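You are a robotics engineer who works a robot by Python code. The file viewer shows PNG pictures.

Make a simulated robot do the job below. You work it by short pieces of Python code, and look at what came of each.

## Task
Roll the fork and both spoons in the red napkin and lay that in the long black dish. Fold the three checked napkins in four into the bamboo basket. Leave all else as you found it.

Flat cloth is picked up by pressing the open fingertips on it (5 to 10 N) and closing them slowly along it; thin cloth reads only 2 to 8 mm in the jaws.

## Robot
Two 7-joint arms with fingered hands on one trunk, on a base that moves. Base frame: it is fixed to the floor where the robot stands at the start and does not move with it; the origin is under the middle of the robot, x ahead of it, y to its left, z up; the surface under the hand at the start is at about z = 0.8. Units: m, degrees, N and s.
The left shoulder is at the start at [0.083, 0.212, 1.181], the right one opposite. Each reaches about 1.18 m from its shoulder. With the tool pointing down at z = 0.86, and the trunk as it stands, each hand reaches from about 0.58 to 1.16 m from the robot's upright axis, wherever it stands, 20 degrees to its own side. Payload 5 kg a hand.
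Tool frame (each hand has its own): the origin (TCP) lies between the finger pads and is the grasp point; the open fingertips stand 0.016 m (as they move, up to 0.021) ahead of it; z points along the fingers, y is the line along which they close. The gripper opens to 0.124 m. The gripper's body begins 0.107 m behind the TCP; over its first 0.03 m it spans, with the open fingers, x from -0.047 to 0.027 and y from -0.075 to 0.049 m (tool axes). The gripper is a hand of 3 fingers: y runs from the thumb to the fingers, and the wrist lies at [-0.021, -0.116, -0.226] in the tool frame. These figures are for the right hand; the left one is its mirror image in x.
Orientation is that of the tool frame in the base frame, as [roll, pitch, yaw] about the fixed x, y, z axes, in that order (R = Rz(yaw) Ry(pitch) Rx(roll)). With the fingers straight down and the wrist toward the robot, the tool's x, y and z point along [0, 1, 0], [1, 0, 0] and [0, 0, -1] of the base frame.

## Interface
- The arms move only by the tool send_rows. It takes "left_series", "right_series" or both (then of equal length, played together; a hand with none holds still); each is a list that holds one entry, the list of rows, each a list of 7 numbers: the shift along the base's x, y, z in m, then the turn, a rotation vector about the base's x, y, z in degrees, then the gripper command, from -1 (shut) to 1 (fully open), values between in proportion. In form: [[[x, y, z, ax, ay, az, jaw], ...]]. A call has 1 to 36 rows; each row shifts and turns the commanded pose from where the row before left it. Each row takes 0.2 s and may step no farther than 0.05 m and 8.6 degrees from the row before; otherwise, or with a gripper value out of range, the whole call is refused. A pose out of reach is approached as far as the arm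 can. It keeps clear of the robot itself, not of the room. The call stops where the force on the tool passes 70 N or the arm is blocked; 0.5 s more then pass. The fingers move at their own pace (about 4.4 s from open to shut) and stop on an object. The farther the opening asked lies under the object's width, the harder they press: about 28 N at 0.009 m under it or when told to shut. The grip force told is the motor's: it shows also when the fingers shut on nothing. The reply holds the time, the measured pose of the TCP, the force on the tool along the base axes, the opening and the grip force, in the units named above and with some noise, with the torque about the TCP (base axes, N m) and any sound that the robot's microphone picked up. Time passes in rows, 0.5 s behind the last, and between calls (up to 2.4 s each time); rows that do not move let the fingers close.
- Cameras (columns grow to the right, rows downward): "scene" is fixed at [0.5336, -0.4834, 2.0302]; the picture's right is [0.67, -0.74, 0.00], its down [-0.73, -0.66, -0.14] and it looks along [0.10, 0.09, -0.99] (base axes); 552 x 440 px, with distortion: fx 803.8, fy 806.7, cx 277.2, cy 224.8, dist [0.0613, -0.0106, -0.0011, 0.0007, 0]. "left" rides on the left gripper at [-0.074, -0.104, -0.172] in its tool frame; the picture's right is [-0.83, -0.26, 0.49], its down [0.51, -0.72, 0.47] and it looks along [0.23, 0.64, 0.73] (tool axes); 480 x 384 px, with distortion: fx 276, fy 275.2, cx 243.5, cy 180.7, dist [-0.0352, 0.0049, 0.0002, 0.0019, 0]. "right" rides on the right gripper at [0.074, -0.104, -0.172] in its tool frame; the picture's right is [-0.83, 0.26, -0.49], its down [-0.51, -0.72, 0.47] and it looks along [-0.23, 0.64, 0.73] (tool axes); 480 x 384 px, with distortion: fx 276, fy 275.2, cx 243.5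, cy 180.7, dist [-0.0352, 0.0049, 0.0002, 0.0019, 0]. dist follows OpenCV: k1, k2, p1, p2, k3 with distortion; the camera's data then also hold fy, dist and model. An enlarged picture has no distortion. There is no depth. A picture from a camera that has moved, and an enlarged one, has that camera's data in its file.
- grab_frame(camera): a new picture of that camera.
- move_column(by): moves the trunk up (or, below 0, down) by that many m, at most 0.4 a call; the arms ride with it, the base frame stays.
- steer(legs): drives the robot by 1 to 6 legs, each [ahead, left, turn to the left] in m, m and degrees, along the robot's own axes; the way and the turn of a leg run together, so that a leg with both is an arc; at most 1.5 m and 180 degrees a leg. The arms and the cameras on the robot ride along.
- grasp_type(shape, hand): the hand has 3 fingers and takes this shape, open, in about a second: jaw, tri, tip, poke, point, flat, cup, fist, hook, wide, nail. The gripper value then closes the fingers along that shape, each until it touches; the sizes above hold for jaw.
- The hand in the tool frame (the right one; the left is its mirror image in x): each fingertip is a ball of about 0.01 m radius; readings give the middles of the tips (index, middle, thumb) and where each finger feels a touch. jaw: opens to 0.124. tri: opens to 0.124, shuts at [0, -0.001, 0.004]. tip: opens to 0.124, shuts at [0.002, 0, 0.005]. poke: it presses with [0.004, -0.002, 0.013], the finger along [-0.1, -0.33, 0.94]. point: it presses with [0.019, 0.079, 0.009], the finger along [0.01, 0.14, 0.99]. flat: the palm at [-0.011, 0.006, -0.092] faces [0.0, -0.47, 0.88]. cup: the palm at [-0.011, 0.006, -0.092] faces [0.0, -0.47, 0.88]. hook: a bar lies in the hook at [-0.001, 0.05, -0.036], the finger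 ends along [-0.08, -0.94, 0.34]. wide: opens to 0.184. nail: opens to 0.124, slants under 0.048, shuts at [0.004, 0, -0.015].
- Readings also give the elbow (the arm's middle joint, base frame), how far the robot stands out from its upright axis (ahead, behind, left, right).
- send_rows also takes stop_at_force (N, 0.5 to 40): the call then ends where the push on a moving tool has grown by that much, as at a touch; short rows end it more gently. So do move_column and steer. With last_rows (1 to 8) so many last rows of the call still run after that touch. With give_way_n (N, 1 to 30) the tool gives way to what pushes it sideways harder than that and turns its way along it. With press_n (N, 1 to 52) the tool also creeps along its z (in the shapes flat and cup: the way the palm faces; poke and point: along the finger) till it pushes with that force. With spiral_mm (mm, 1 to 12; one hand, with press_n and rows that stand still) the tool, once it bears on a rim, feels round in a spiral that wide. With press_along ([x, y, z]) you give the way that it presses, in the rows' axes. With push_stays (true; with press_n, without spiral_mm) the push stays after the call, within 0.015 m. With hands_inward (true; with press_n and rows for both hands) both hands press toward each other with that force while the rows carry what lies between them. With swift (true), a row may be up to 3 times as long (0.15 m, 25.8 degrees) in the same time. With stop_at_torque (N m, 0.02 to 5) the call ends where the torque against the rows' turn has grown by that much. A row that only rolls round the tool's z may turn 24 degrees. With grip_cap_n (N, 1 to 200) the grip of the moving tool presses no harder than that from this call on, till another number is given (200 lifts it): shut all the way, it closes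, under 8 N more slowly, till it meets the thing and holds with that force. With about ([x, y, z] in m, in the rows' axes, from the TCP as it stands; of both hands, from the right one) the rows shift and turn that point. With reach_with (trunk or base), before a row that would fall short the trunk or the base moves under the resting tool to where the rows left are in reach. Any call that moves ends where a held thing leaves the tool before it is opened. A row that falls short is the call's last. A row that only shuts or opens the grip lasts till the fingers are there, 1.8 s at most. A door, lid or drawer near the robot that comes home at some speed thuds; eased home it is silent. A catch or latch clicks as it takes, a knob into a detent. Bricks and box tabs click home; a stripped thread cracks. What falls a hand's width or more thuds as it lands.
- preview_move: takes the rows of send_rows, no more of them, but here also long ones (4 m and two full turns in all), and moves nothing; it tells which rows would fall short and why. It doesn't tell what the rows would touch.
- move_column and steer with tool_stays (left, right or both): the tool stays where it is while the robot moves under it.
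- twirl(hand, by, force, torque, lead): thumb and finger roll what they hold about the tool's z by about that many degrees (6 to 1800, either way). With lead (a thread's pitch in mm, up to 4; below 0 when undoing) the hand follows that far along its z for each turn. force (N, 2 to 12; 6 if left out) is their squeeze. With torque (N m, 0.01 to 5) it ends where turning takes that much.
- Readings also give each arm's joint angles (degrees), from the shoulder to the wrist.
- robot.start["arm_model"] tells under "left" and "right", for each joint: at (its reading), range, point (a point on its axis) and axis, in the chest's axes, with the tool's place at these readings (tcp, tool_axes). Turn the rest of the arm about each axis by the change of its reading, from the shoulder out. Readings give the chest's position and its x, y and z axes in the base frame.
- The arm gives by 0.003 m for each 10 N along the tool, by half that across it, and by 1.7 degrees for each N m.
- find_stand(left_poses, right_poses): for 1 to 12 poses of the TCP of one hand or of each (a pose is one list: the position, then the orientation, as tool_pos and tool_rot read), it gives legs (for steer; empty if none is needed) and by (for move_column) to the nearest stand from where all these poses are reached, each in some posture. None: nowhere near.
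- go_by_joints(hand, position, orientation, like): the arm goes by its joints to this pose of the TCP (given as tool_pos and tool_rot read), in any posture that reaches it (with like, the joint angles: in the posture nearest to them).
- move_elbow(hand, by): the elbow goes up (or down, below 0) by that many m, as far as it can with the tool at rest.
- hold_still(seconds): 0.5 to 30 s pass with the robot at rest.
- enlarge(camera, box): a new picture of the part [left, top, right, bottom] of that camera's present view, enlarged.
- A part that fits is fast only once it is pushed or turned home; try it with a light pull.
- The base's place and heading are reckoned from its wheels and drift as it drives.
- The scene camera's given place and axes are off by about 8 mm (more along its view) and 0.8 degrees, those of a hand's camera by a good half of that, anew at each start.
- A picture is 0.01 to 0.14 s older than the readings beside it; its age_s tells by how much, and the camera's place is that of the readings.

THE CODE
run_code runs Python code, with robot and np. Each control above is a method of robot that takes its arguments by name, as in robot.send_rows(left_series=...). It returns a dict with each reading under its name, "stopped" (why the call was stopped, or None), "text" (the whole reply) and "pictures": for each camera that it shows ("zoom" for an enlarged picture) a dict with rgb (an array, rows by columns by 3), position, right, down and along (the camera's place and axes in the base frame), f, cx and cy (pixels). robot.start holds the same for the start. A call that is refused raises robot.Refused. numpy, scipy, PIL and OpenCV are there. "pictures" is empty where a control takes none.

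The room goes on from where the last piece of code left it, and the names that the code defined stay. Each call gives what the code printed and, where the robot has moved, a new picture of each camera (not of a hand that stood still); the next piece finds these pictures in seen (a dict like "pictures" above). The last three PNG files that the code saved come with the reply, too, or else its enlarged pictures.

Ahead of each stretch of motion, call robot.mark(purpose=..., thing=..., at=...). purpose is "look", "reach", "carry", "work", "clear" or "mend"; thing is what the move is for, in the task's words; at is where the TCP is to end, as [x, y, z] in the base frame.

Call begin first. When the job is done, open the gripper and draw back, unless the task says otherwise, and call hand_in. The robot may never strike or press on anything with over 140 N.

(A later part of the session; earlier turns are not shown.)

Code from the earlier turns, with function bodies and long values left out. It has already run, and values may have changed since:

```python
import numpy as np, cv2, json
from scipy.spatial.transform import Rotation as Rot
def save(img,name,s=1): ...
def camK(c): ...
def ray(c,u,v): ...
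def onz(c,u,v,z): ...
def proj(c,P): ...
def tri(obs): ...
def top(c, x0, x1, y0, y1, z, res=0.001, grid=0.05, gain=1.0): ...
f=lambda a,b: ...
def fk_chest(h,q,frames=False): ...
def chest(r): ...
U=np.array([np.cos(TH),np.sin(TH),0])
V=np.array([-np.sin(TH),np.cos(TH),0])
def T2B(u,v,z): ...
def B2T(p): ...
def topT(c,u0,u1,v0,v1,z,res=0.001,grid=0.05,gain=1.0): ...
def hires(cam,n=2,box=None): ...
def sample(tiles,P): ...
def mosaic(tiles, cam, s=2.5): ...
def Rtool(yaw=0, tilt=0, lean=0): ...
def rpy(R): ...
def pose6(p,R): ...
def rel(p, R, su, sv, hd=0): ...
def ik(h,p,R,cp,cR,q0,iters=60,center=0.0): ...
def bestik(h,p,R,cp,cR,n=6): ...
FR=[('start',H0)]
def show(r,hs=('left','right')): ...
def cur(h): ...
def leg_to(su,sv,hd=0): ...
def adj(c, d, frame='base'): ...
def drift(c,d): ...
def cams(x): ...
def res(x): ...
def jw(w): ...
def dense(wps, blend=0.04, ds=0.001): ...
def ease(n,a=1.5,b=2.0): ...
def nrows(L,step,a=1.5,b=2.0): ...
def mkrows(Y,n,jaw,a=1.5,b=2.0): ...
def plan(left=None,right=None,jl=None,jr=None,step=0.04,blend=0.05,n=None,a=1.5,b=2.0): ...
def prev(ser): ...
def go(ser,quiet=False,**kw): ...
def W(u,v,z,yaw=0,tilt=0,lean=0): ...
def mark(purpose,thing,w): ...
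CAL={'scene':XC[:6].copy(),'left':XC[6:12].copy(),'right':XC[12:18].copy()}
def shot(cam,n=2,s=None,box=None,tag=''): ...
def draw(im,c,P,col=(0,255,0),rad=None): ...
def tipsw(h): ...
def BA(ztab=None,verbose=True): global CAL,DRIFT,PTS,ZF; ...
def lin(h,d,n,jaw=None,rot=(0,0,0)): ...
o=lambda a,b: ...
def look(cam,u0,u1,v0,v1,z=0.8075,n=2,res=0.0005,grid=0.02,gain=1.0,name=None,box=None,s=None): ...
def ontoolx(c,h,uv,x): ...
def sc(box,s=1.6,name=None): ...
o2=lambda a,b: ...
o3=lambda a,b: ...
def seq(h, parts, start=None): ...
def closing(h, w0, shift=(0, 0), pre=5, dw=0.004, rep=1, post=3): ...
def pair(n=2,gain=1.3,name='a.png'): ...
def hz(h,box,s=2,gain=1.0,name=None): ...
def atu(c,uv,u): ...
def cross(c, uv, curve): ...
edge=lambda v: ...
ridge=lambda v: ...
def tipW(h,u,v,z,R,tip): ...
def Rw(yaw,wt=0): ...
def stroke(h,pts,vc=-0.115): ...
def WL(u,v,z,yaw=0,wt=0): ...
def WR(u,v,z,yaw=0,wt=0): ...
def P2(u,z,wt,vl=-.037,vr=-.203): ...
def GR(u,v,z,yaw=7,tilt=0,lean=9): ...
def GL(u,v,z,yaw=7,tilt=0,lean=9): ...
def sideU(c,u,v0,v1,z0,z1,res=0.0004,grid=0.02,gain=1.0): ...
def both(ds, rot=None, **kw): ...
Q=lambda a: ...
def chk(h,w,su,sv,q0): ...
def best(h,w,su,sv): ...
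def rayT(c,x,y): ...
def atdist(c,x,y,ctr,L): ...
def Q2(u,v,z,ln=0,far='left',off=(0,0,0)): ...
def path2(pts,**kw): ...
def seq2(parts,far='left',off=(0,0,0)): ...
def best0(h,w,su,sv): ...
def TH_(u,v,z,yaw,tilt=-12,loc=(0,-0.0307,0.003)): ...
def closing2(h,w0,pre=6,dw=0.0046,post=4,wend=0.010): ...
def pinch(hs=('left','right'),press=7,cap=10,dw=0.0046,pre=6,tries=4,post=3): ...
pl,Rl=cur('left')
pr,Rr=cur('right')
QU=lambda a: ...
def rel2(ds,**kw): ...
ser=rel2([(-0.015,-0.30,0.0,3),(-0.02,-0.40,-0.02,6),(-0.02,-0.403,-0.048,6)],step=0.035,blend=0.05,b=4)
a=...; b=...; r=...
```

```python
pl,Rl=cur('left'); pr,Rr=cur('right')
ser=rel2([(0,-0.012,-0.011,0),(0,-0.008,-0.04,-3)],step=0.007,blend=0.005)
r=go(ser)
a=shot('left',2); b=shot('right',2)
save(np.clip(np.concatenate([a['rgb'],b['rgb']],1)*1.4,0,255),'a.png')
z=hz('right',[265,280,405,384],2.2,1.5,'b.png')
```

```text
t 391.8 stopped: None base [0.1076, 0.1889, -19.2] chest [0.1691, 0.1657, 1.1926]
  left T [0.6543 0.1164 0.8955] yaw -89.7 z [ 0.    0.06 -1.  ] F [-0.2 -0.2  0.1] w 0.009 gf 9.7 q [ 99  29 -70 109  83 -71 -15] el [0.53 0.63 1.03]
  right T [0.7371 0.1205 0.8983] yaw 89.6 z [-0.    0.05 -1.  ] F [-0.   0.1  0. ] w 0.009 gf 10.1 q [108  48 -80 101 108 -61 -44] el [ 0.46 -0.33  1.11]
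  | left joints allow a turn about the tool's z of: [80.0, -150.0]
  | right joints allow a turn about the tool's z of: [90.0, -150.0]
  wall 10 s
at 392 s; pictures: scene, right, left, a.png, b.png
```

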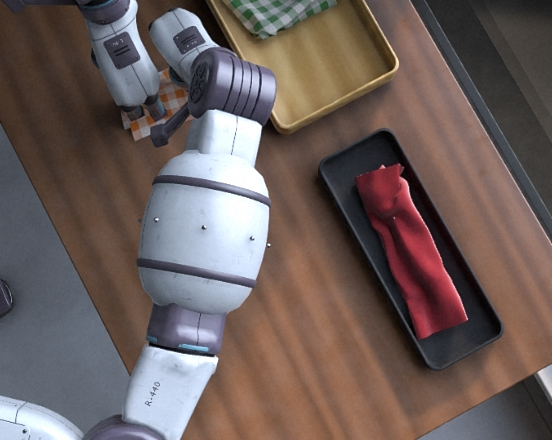

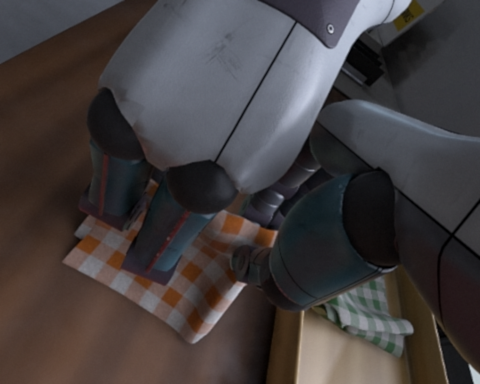

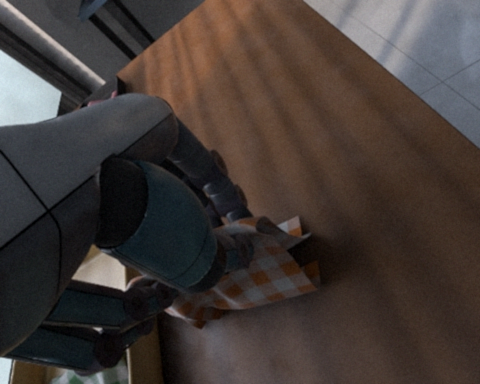

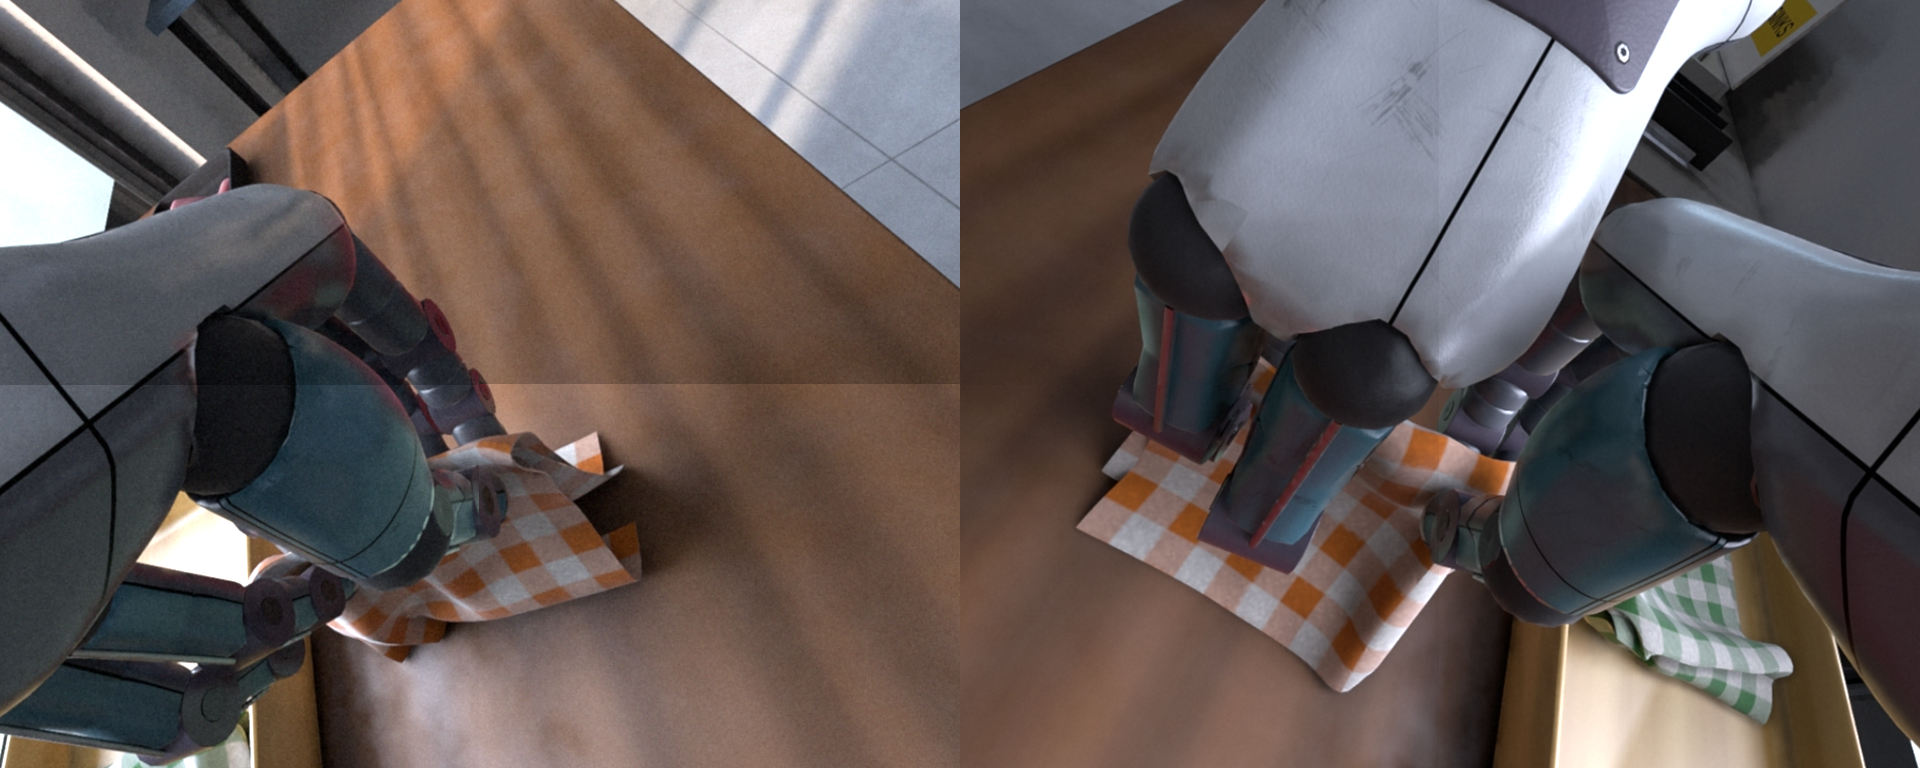

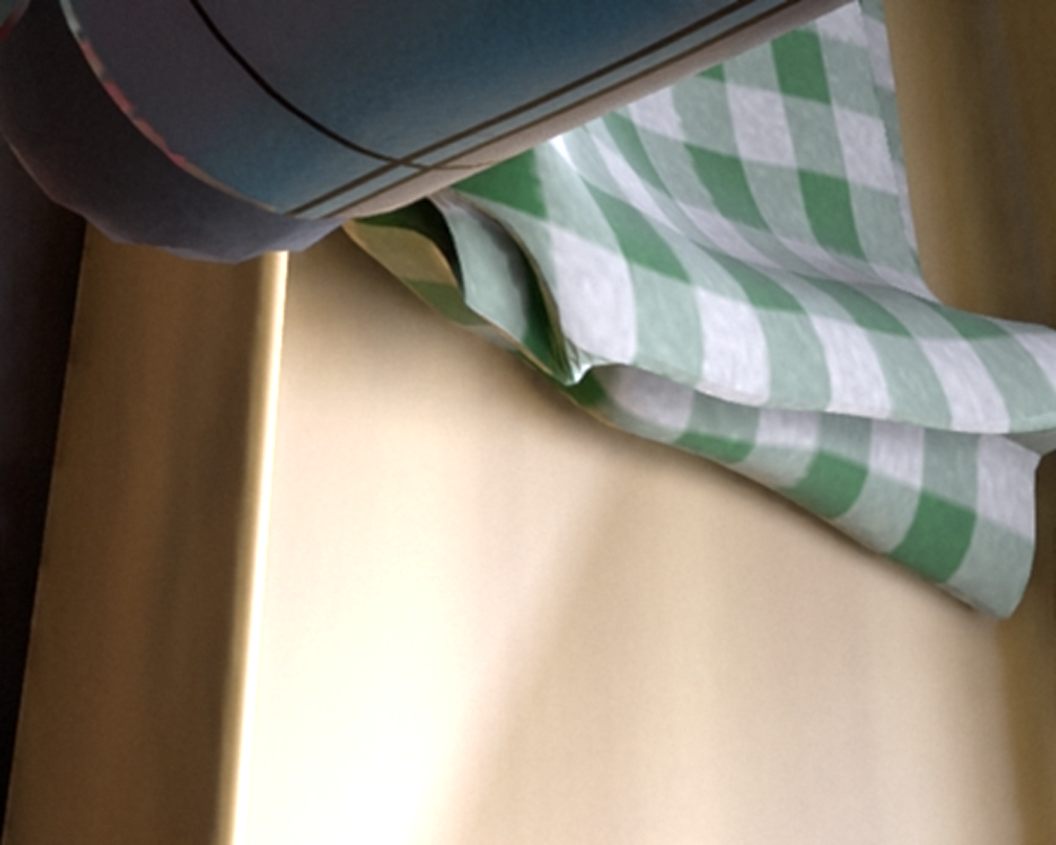

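```python
pl,Rl=cur('left'); pr,Rr=cur('right')
ser=rel2([(0,-0.045,0.004,4)],step=0.009)
r=go(ser)
a=shot('left',2); b=shot('right',2)
save(np.clip(np.concatenate([a['rgb'],b['rgb']],1)*1.4,0,255),'a.png')
```

```text
t 393.8 stopped: None base [0.1076, 0.1889, -19.2] chest [0.169, 0.1655, 1.1915]
  left T [0.6541 0.0714 0.8991] yaw -89.8 z [-0.    0.12 -0.99] F [-0.3 -0.   0. ] w 0.009 gf 10.1 q [102  22 -73 105  81 -74 -11] el [0.55 0.57 1.04]
  right T [0.7368 0.0748 0.9024] yaw 89.6 z [ 0.    0.11 -0.99] F [ 0.1 -0.1 -0.1] w 0.009 gf 10.2 q [106  53 -78 101 114 -61 -51] el [ 0.43 -0.36  1.11]
  | left joints allow a turn about the tool's z of: [80.0, -150.0]
  | right joints allow a turn about the tool's z of: [90.0, -140.0]
  wall 8 s
at 394 s; pictures: scene, right, left, a.png
```

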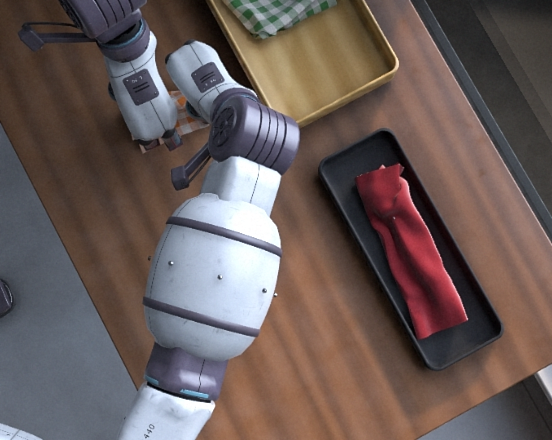

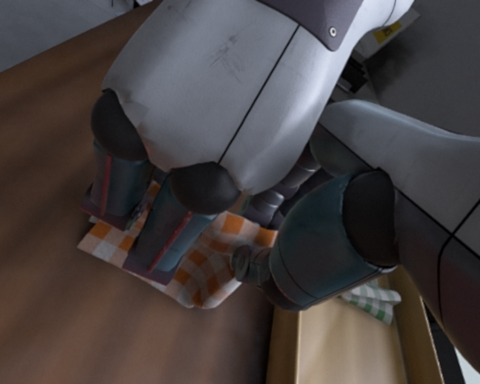

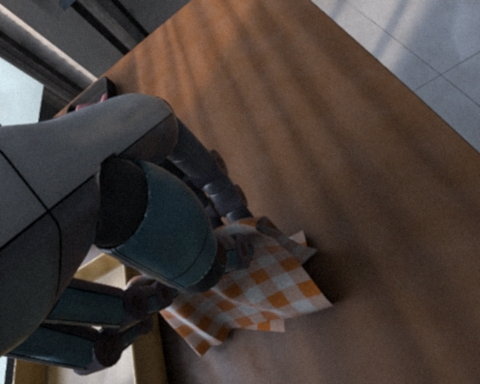

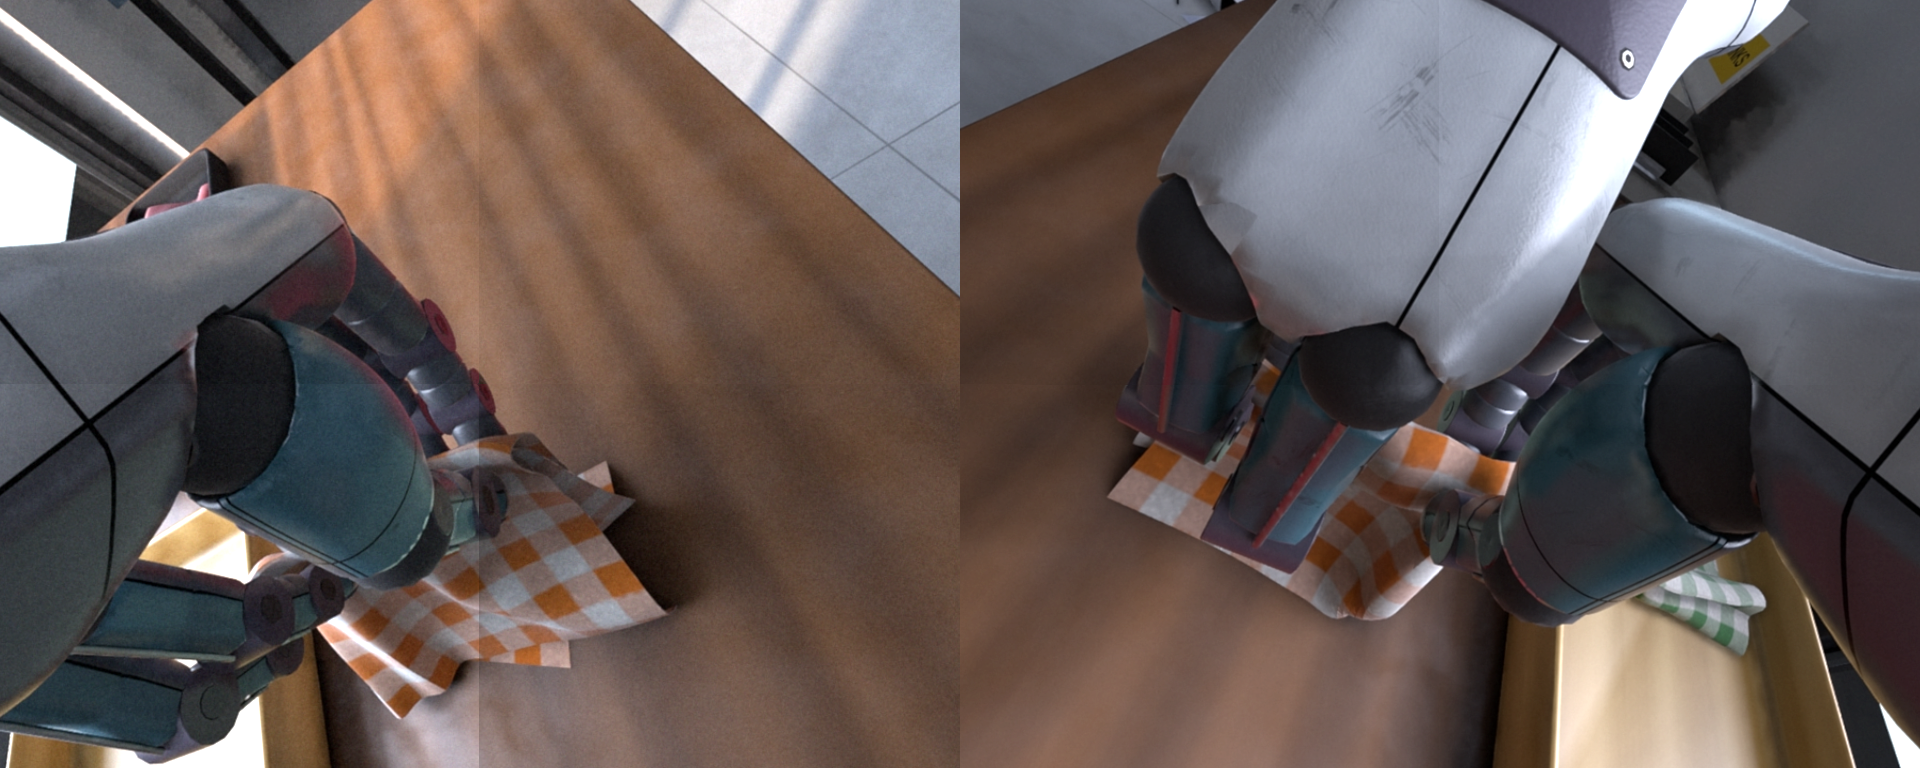

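```python
pl,Rl=cur('left'); pr,Rr=cur('right')
ser=rel2([(0,-0.012,-0.008,0),(0,-0.012,-0.035,-4)],step=0.008,blend=0.005)
r=go(ser)
a=shot('left',2); b=shot('right',2)
save(np.clip(np.concatenate([a['rgb'],b['rgb']],1)*1.4,0,255),'a.png')
```

```text
t 395.8 stopped: None base [0.1076, 0.1889, -19.2] chest [0.1692, 0.1656, 1.1919]
  left T [0.6548 0.0598 0.8641] yaw -89.7 z [-0.    0.06 -1.  ] F [-0.5 -0.2  0.3] w 0.009 gf 10.1 q [ 98  23 -73 105  79 -70 -13] el [0.54 0.58 1.01]
  right T [0.7365 0.0633 0.8668] yaw 89.6 z [ 0.    0.05 -1.  ] F [0.  0.  0.1] w 0.009 gf 10.2 q [106  53 -80 100 110 -61 -51] el [ 0.43 -0.36  1.1 ]
  | left joints allow a turn about the tool's z of: [80.0, -150.0]
  | right joints allow a turn about the tool's z of: [90.0, -140.0]
  wall 8 s
at 396 s; pictures: scene, right, left, a.png
```

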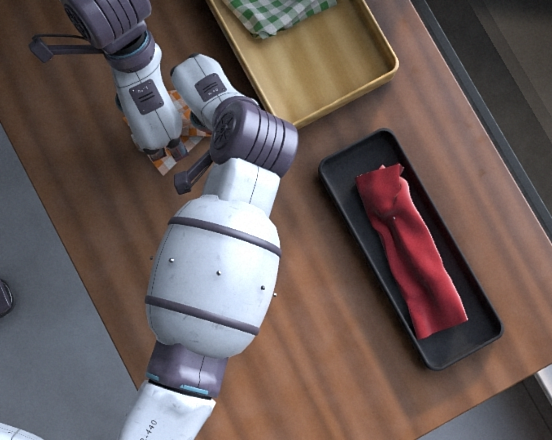

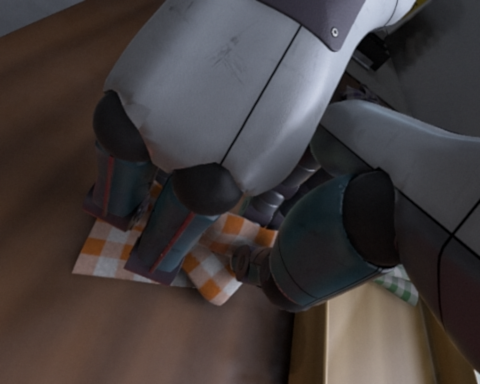

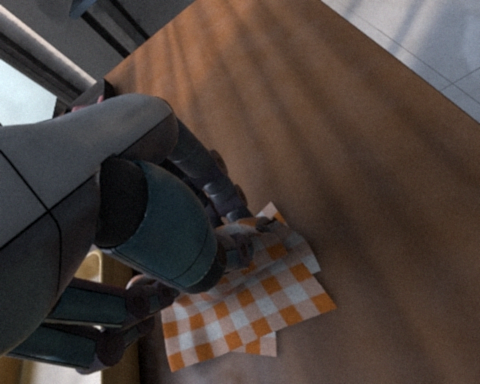

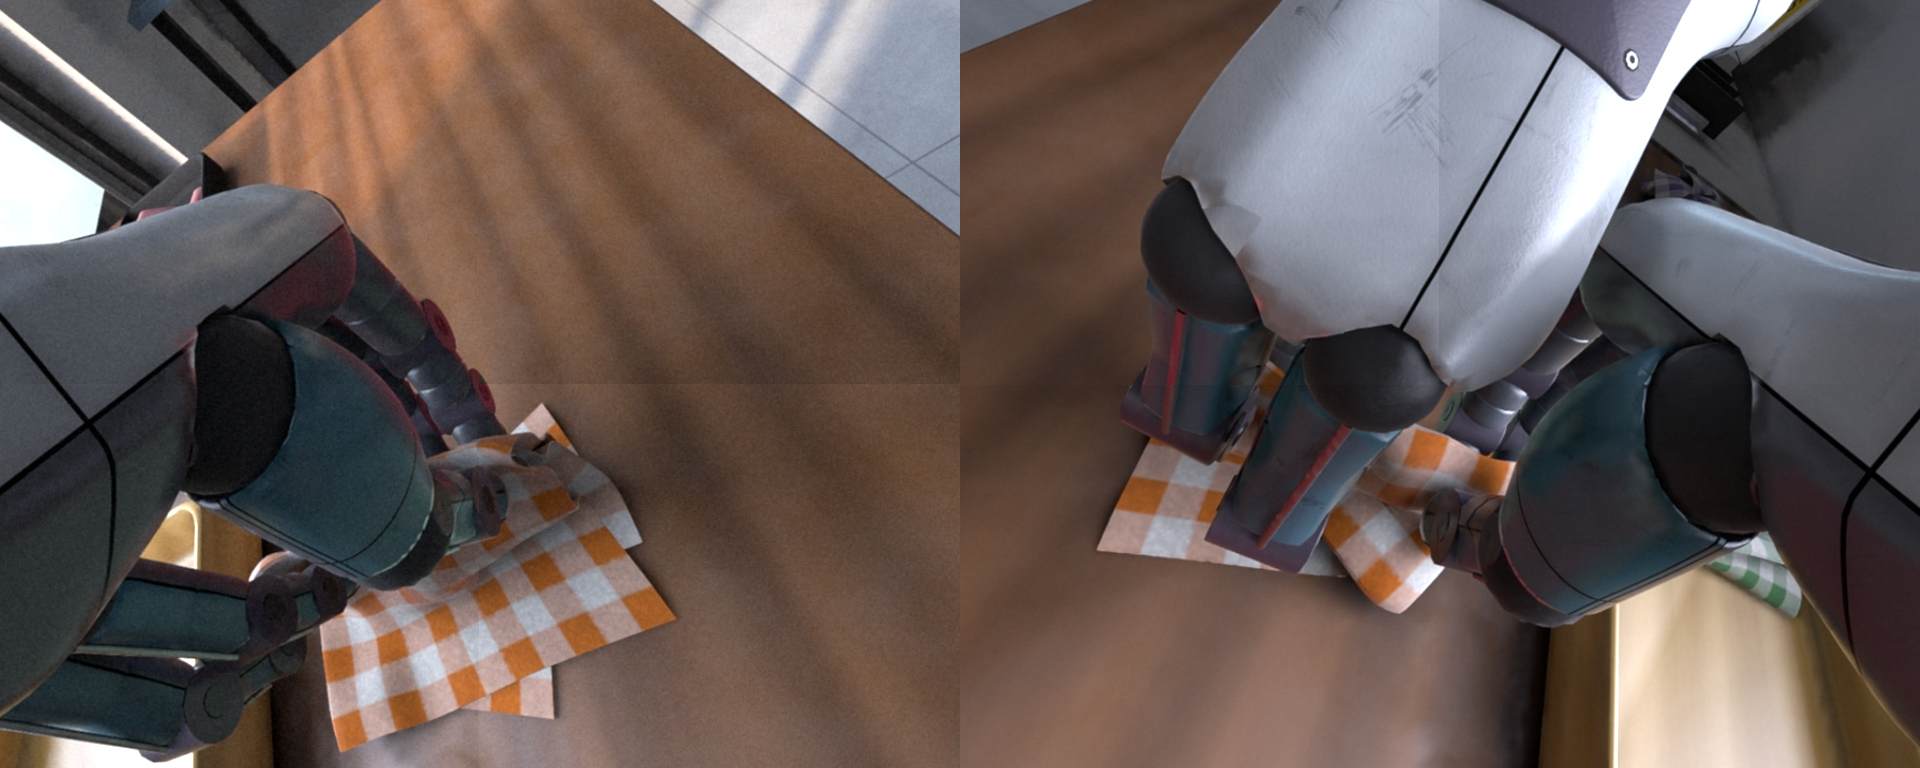

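```python
a=shot('left',3)
save(topT(a,0.58,0.82,-0.04,0.24,0.8045,res=0.0003,grid=0.02,gain=1.6),'b.png')
```

```text
at 396 s; pictures: b.png
```

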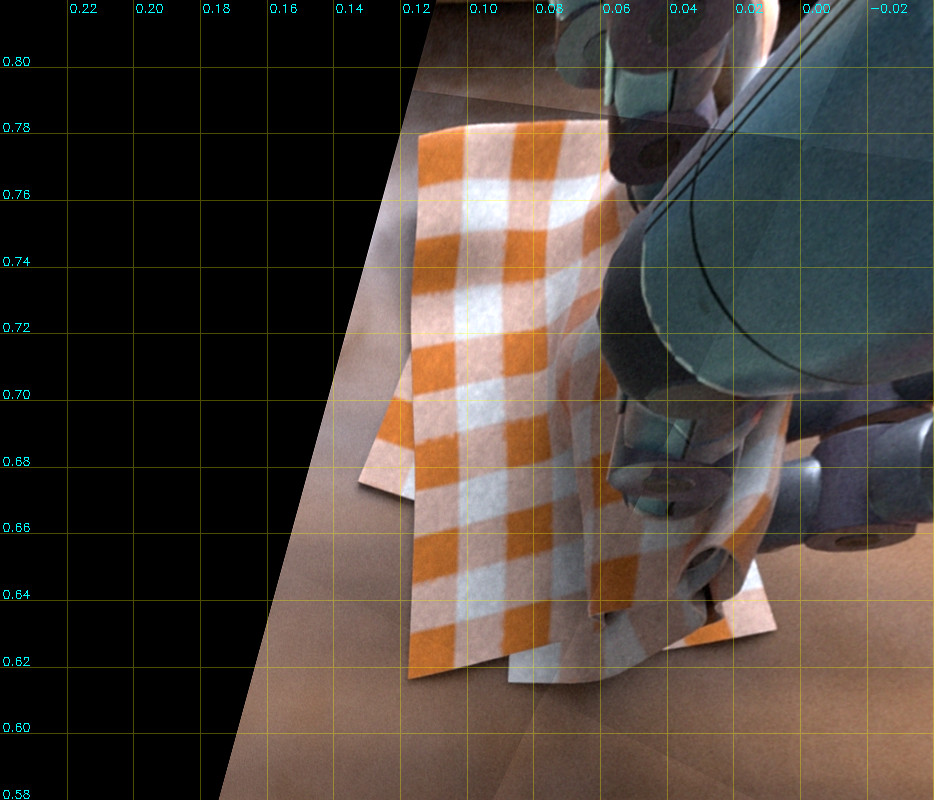

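```python
def TW(u,v,z,yaw,tilt,wt,loc=(0,-0.0282,0.003)):
    R=Rot.from_rotvec(V*np.radians(wt)).as_matrix()@Rtool(yaw,tilt); return (T2B(u,v,z)-R@np.array(loc),R)
pl,Rl=cur('left')
mark('mend','orange checked napkin',TW(0.68,0.1255,0.813,-90,-24,-15))
rows=lin('left',(0,0,0),4,jw(0.035))+seq('left',[([(pl+T2B(-0.002,0.003,0.03),Rl),TW(0.672,0.122,0.865,-90,-20,-12),TW(0.68,0.1255,0.828,-90,-24,-15)],jw(0.035),None,dict(step=0.022,blend=0.02,b=2))])
ser={'left_series':[rows]}
r=prev(ser)
if 'every row is in reach' in r['text']:
    r=go(ser)
    print([B2T(t).round(4) for t in tipsw('left')])
    a=shot('left',2); b=shot('right',2)
    save(np.clip(np.concatenate([a['rgb'],b['rgb']],1)*1.4,0,255),'a.png')
    save(topT(a,0.58,0.82,-0.04,0.24,0.8045,res=0.0003,grid=0.02,gain=1.6),'b.png')
```

```text
preview [15] every row is in reach
left fingertips at the last pose, as now bent (base frame): [[0.658, -0.139, 0.841], [0.68, -0.147, 0.847], [0.674, -0.124, 0.837]]
t 400.0 stopped: None base [0.1076, 0.1889, -19.2] chest [0.1689, 0.1654, 1.1924]
  left T [0.6759 0.1005 0.8418] yaw -97.0 z [ 0.24 -0.41 -0.88] F [-0.1 -0.4  0.1] w 0.0346 gf 0.2 q [ 81  36 -64 111  84 -42 -43] el [0.44 0.68 0.94]
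  | left joints allow a turn about the tool's z of: [250.0, -160.0]
  wall 27 s
[array([0.6662, 0.0733, 0.8462]), array([0.6887, 0.0733, 0.8522]), array([0.6799, 0.1253, 0.8273])]
at 400 s; pictures: scene, left, a.png, b.png
```

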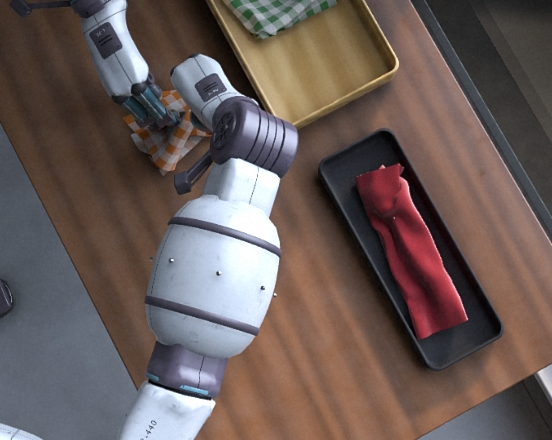

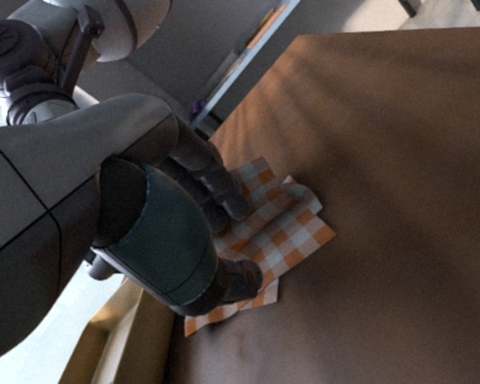

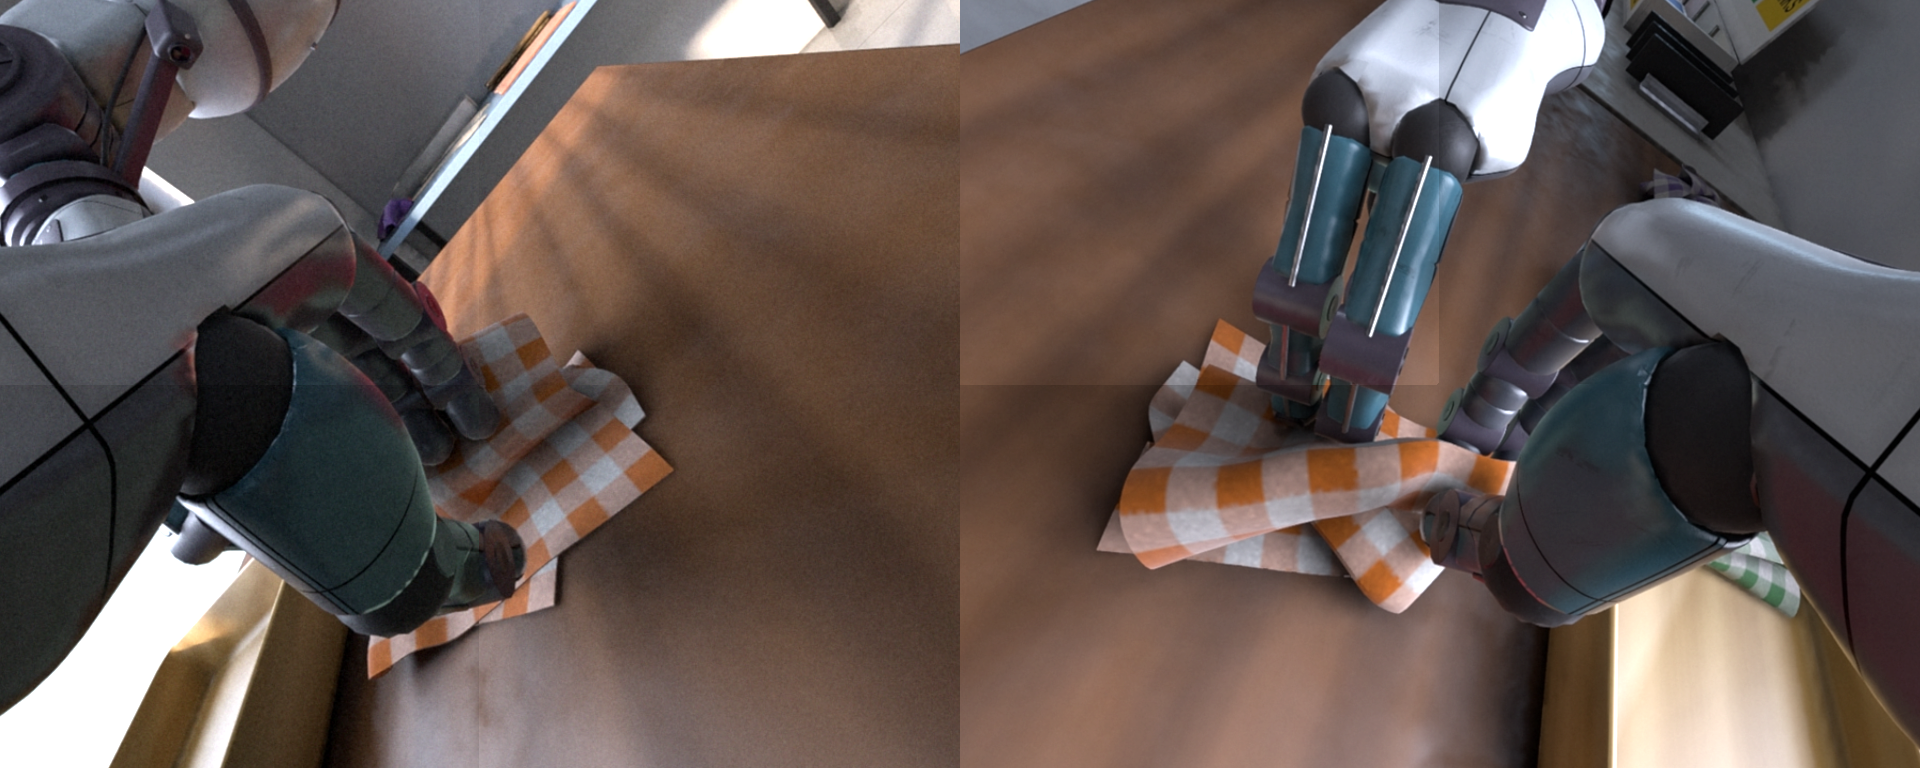

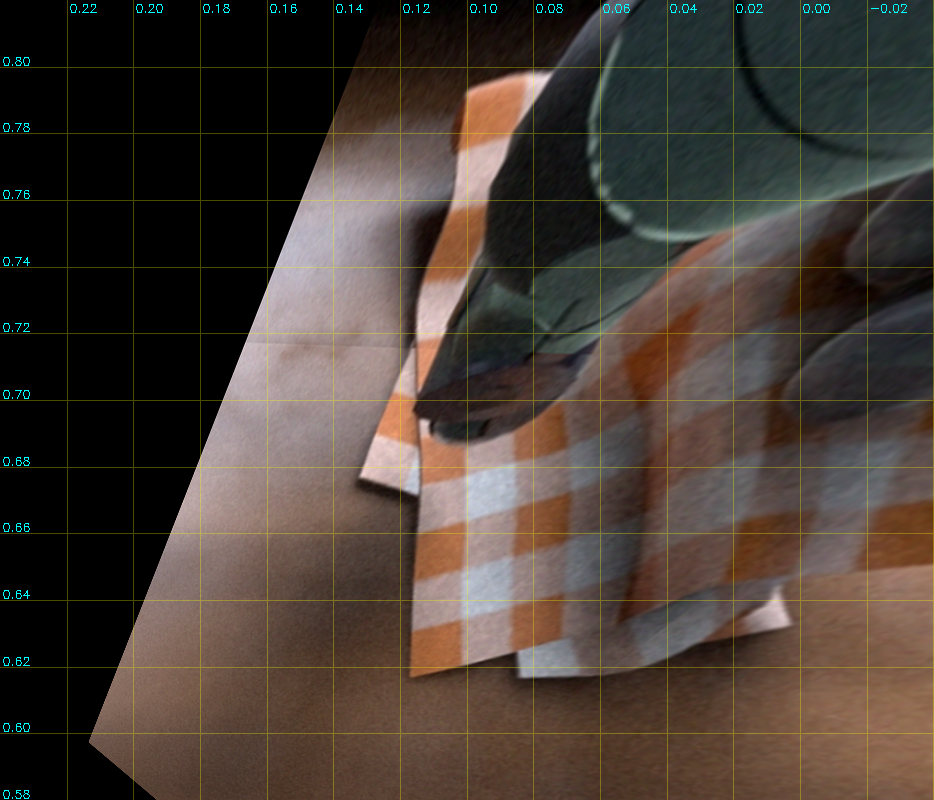

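```python
r=go({'left_series':[lin('left',(0.001,0.0007,-0.012),3)]})
r=go({'left_series':[lin('left',(0,0,0),5)+lin('left',(-0.048,0.0,0),9)]},press_n=3,press_along=[0,0,-1])
print([B2T(t).round(4) for t in tipsw('left')])
a=shot('left',2); b=shot('right',2)
save(np.clip(np.concatenate([a['rgb'],b['rgb']],1)*1.4,0,255),'a.png')
save(topT(a,0.58,0.82,-0.04,0.24,0.8045,res=0.0003,grid=0.02,gain=1.6),'b.png')
```

```text
t 401.2 stopped: None base [0.1076, 0.1889, -19.2] chest [0.1689, 0.1655, 1.1924]
  left T [0.677  0.1016 0.8302] yaw -96.9 z [ 0.23 -0.41 -0.88] F [-0.2 -0.5  0.8] w 0.0346 gf 0.0 q [ 80  36 -64 111  84 -42 -44] el [0.44 0.68 0.93]
  | left_touch: [-, -, [-0.0041, -0.0333, 0.0161]]
  | left joints allow a turn about the tool's z of: [240.0, -160.0]
  wall 4 s
t 404.6 stopped: None base [0.1076, 0.1889, -19.2] chest [0.1688, 0.1654, 1.1924]
  left T [0.6291 0.1013 0.8301] yaw -97.1 z [ 0.24 -0.41 -0.88] F [ 0.9 -0.6  3. ] w 0.0355 gf 0.1 q [ 78  38 -64 118  78 -41 -38] el [0.42 0.7  0.92]
  | left_touch: [-, -, [-0.0049, -0.0329, 0.0159]]
  | left joints allow a turn about the tool's z of: [250.0, -160.0]
  wall 13 s
[array([0.6193, 0.0741, 0.8344]), array([0.6418, 0.074 , 0.8404]), array([0.6339, 0.1262, 0.817 ])]
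at 405 s; pictures: scene, left, a.png, b.png
```

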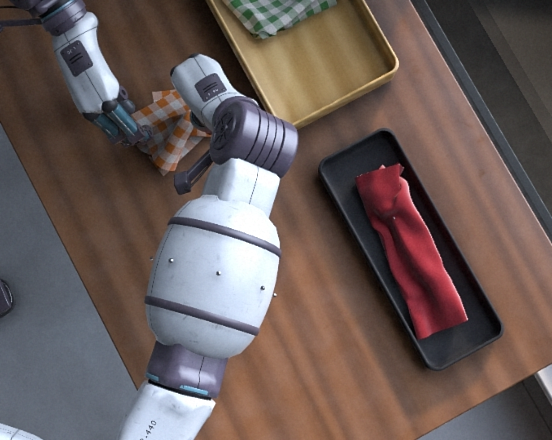

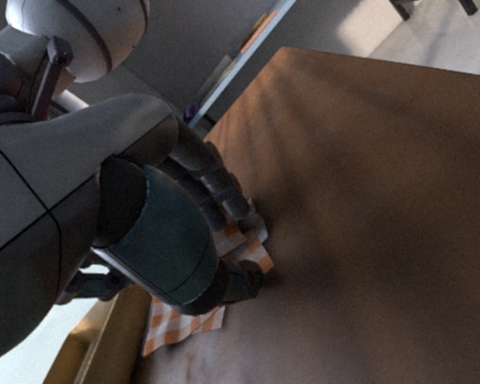

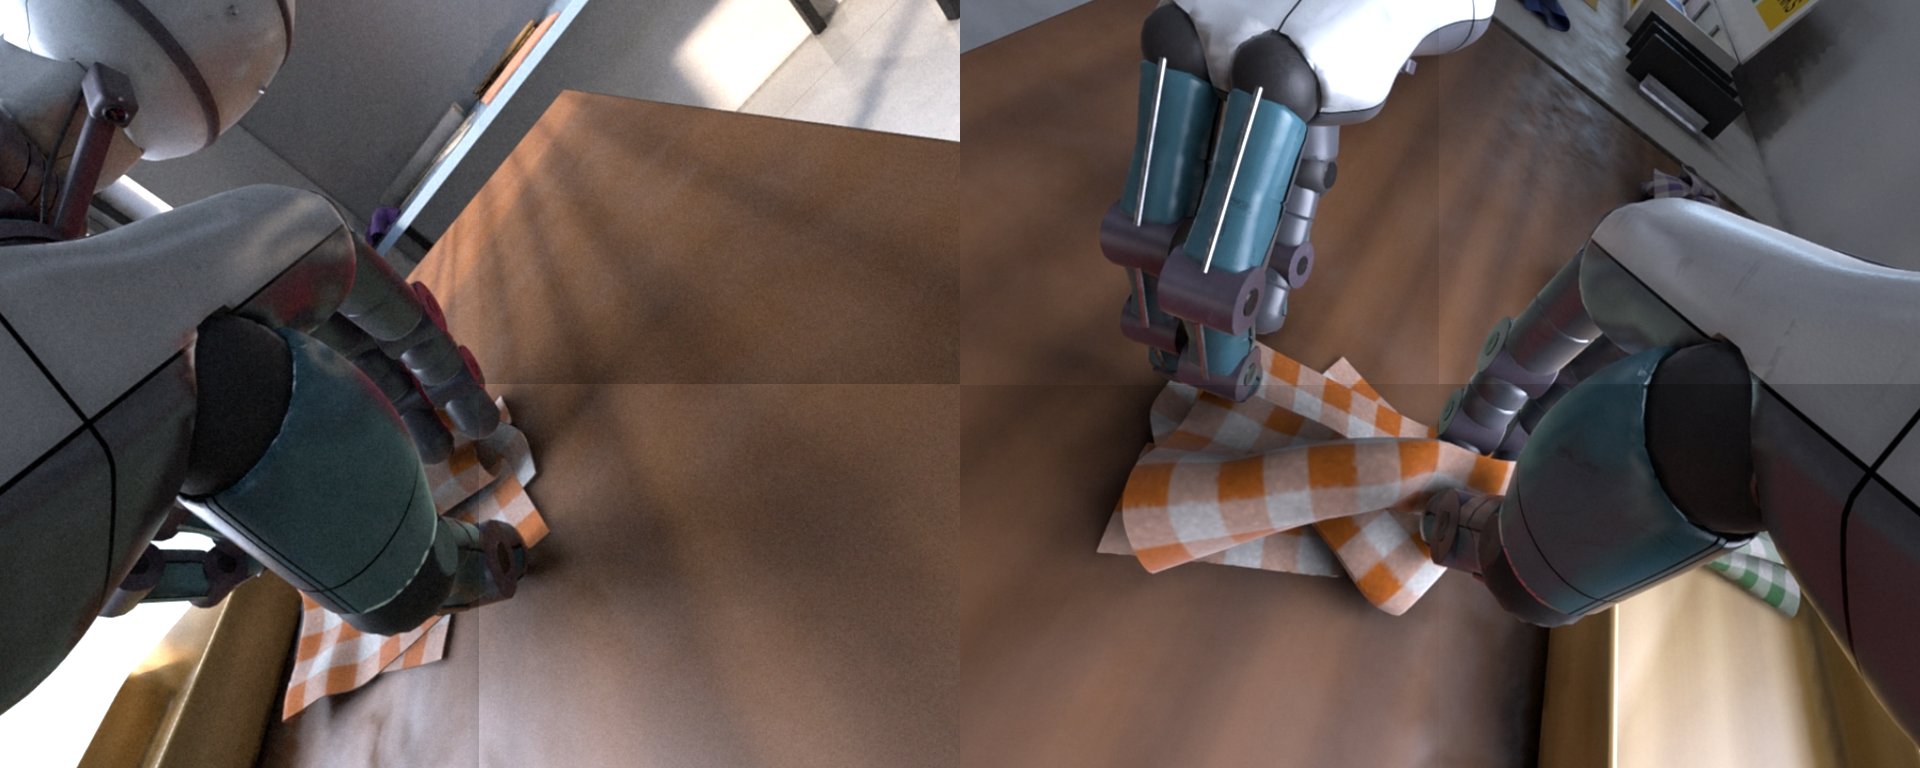

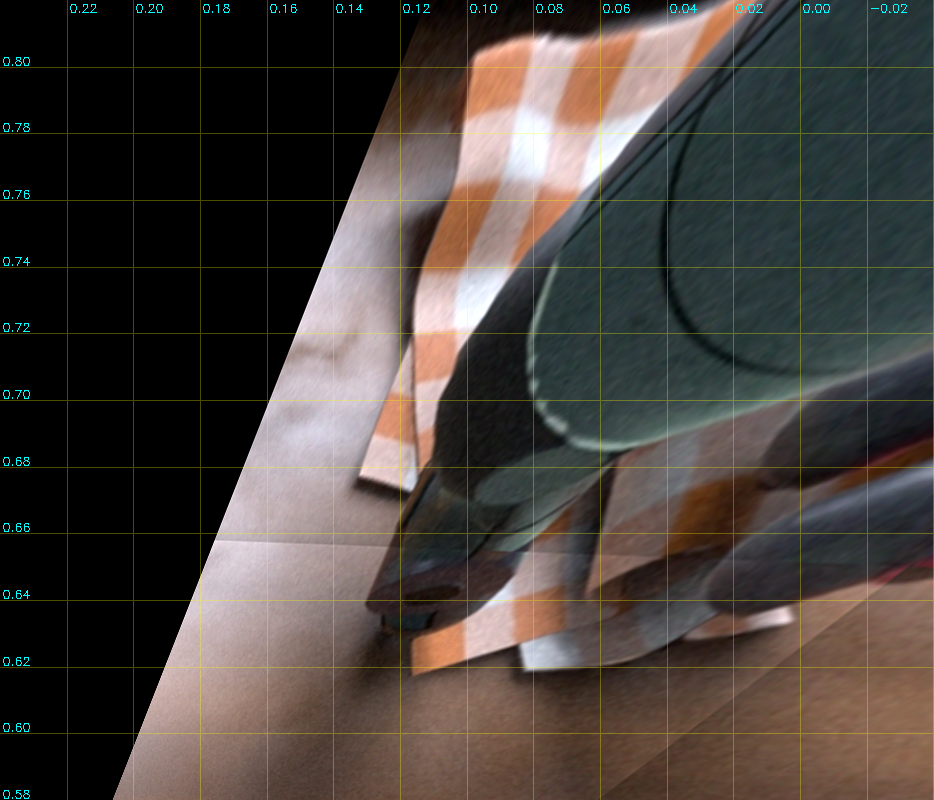

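```python
p_,R_=cur('left'); print('contact',B2T(p_+R_@np.array([-0.0049,-0.0329,0.0159])).round(4))
cpt=B2T(p_+R_@np.array([-0.0049,-0.0329,0.0159]))
d=np.array([0.6785,0.1305,0])-np.array([cpt[0],cpt[1],0])
ser=plan([(p_+T2B(0.004,0.003,0.014),R_),(p_+T2B(d[0]-0.002,d[1],0.014),R_),(p_+T2B(d[0],d[1],0.001),R_)],step=0.014,blend=0.012)
r=go(ser)
r=go({'left_series':[lin('left',(0,0,0),4)+lin('left',(-0.016,-0.002,0),3)]},press_n=3.5,press_along=[0,0,-1])
a=shot('left',2); b=shot('right',2)
save(np.clip(np.concatenate([a['rgb'],b['rgb']],1)*1.4,0,255),'a.png')
```

```text
contact [0.6318 0.1249 0.8019]
t 406.4 stopped: None base [0.1076, 0.1889, -19.2] chest [0.1688, 0.1655, 1.1924]
  left T [0.6757 0.1074 0.8308] yaw -97.0 z [ 0.24 -0.41 -0.88] F [-0.5  0.   1.9] w 0.0333 gf 0.1 q [ 80  37 -63 111  84 -42 -45] el [0.43 0.68 0.93]
  | left_touch: [-, -, [-0.0047, -0.0329, 0.0171]]
  | left joints allow a turn about the tool's z of: [240.0, -160.0]
  wall 7 s
t 408.3 stopped: None base [0.1076, 0.1889, -19.2] chest [0.1688, 0.1655, 1.1924]
  left T [0.6601 0.105  0.8297] yaw -97.1 z [ 0.24 -0.41 -0.88] F [ 1.7 -0.4  4.4] w 0.0349 gf 0.1 q [ 79  37 -63 113  82 -42 -43] el [0.43 0.69 0.92]
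  | left_touch: [-, -, [-0.0041, -0.0326, 0.016]]
  | left joints allow a turn about the tool's z of: [250.0, -160.0]
  wall 8 s
at 408 s; pictures: scene, left, a.png
```

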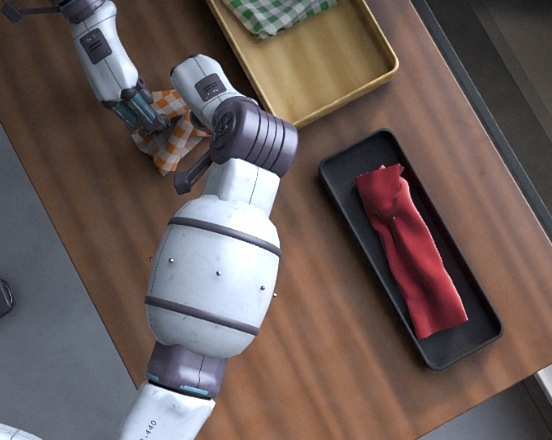

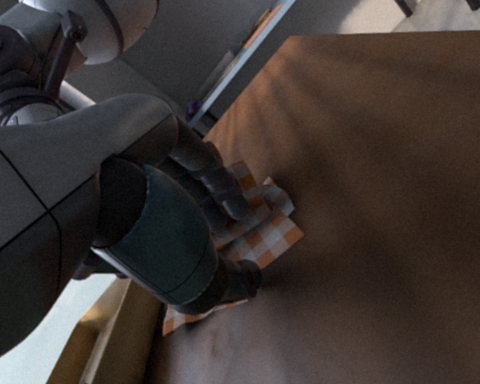

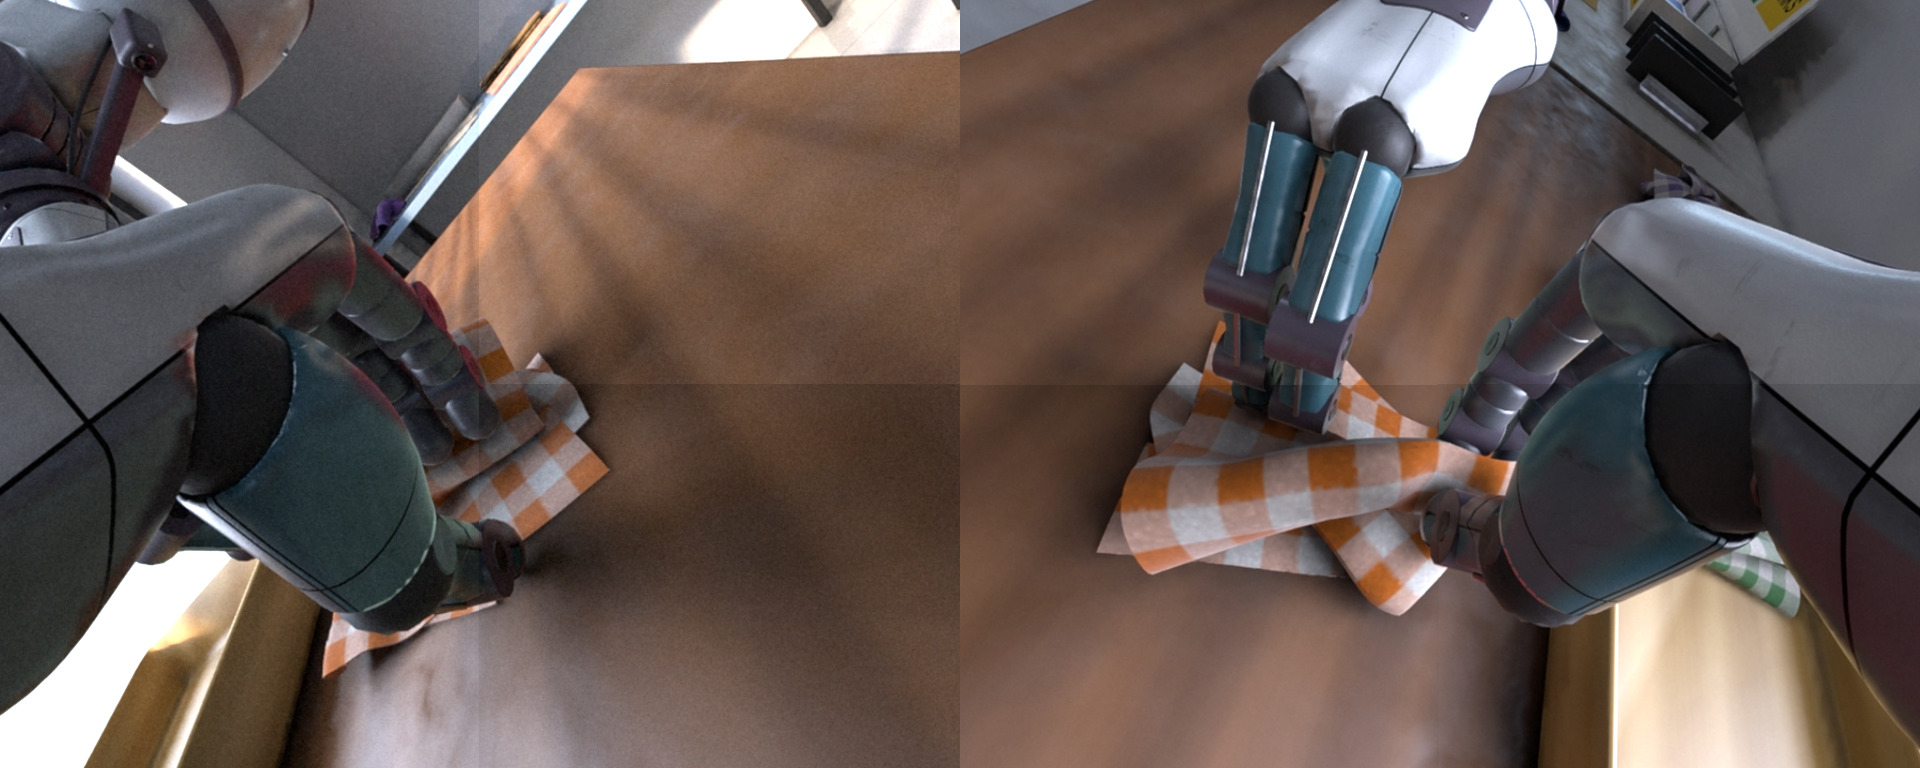

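```python
def fr(t,cam):
    f=[f for f in FR if cam in f[1] and len(f)>2 and abs(f[2]['time_s']-t)<0.06][-1]
    return adj(f[1][cam],CAL[cam],'cam'),f[2]
cR_,r_=fr(404.6,'right'); cL_,_=fr(404.6,'left')
im=np.clip(cR_['rgb']*1.6,0,255).astype(np.uint8).copy()
Rl_=Rot.from_euler('xyz',r_['left_tool_rot'],degrees=True).as_matrix(); pl_=np.array(r_['left_tool_pos'])
for t in r_['left_fingertips']: draw(im,cR_,pl_+Rl_@np.array(t),(0,255,0),0.01)
for P in ((0.6755,0.1325,0.8045),(0.616,0.118,0.8045)): draw(im,cR_,T2B(*P),(255,0,0))
im2=np.clip(cL_['rgb']*1.8,0,255).astype(np.uint8).copy()
for t in r_['left_fingertips']: draw(im2,cL_,pl_+Rl_@np.array(t),(0,255,0),0.01)
for P in ((0.6755,0.1325,0.8045),(0.616,0.118,0.8045)): draw(im2,cL_,T2B(*P),(255,0,0))
save(np.concatenate([im[200:500,150:480],im2[400:700,330:660]],1),'a.png',2.6)
z=hz('left',[190,235,300,323],2.2,2.0,'b.png')
```

```text
at 408 s; pictures: a.png, b.png
```

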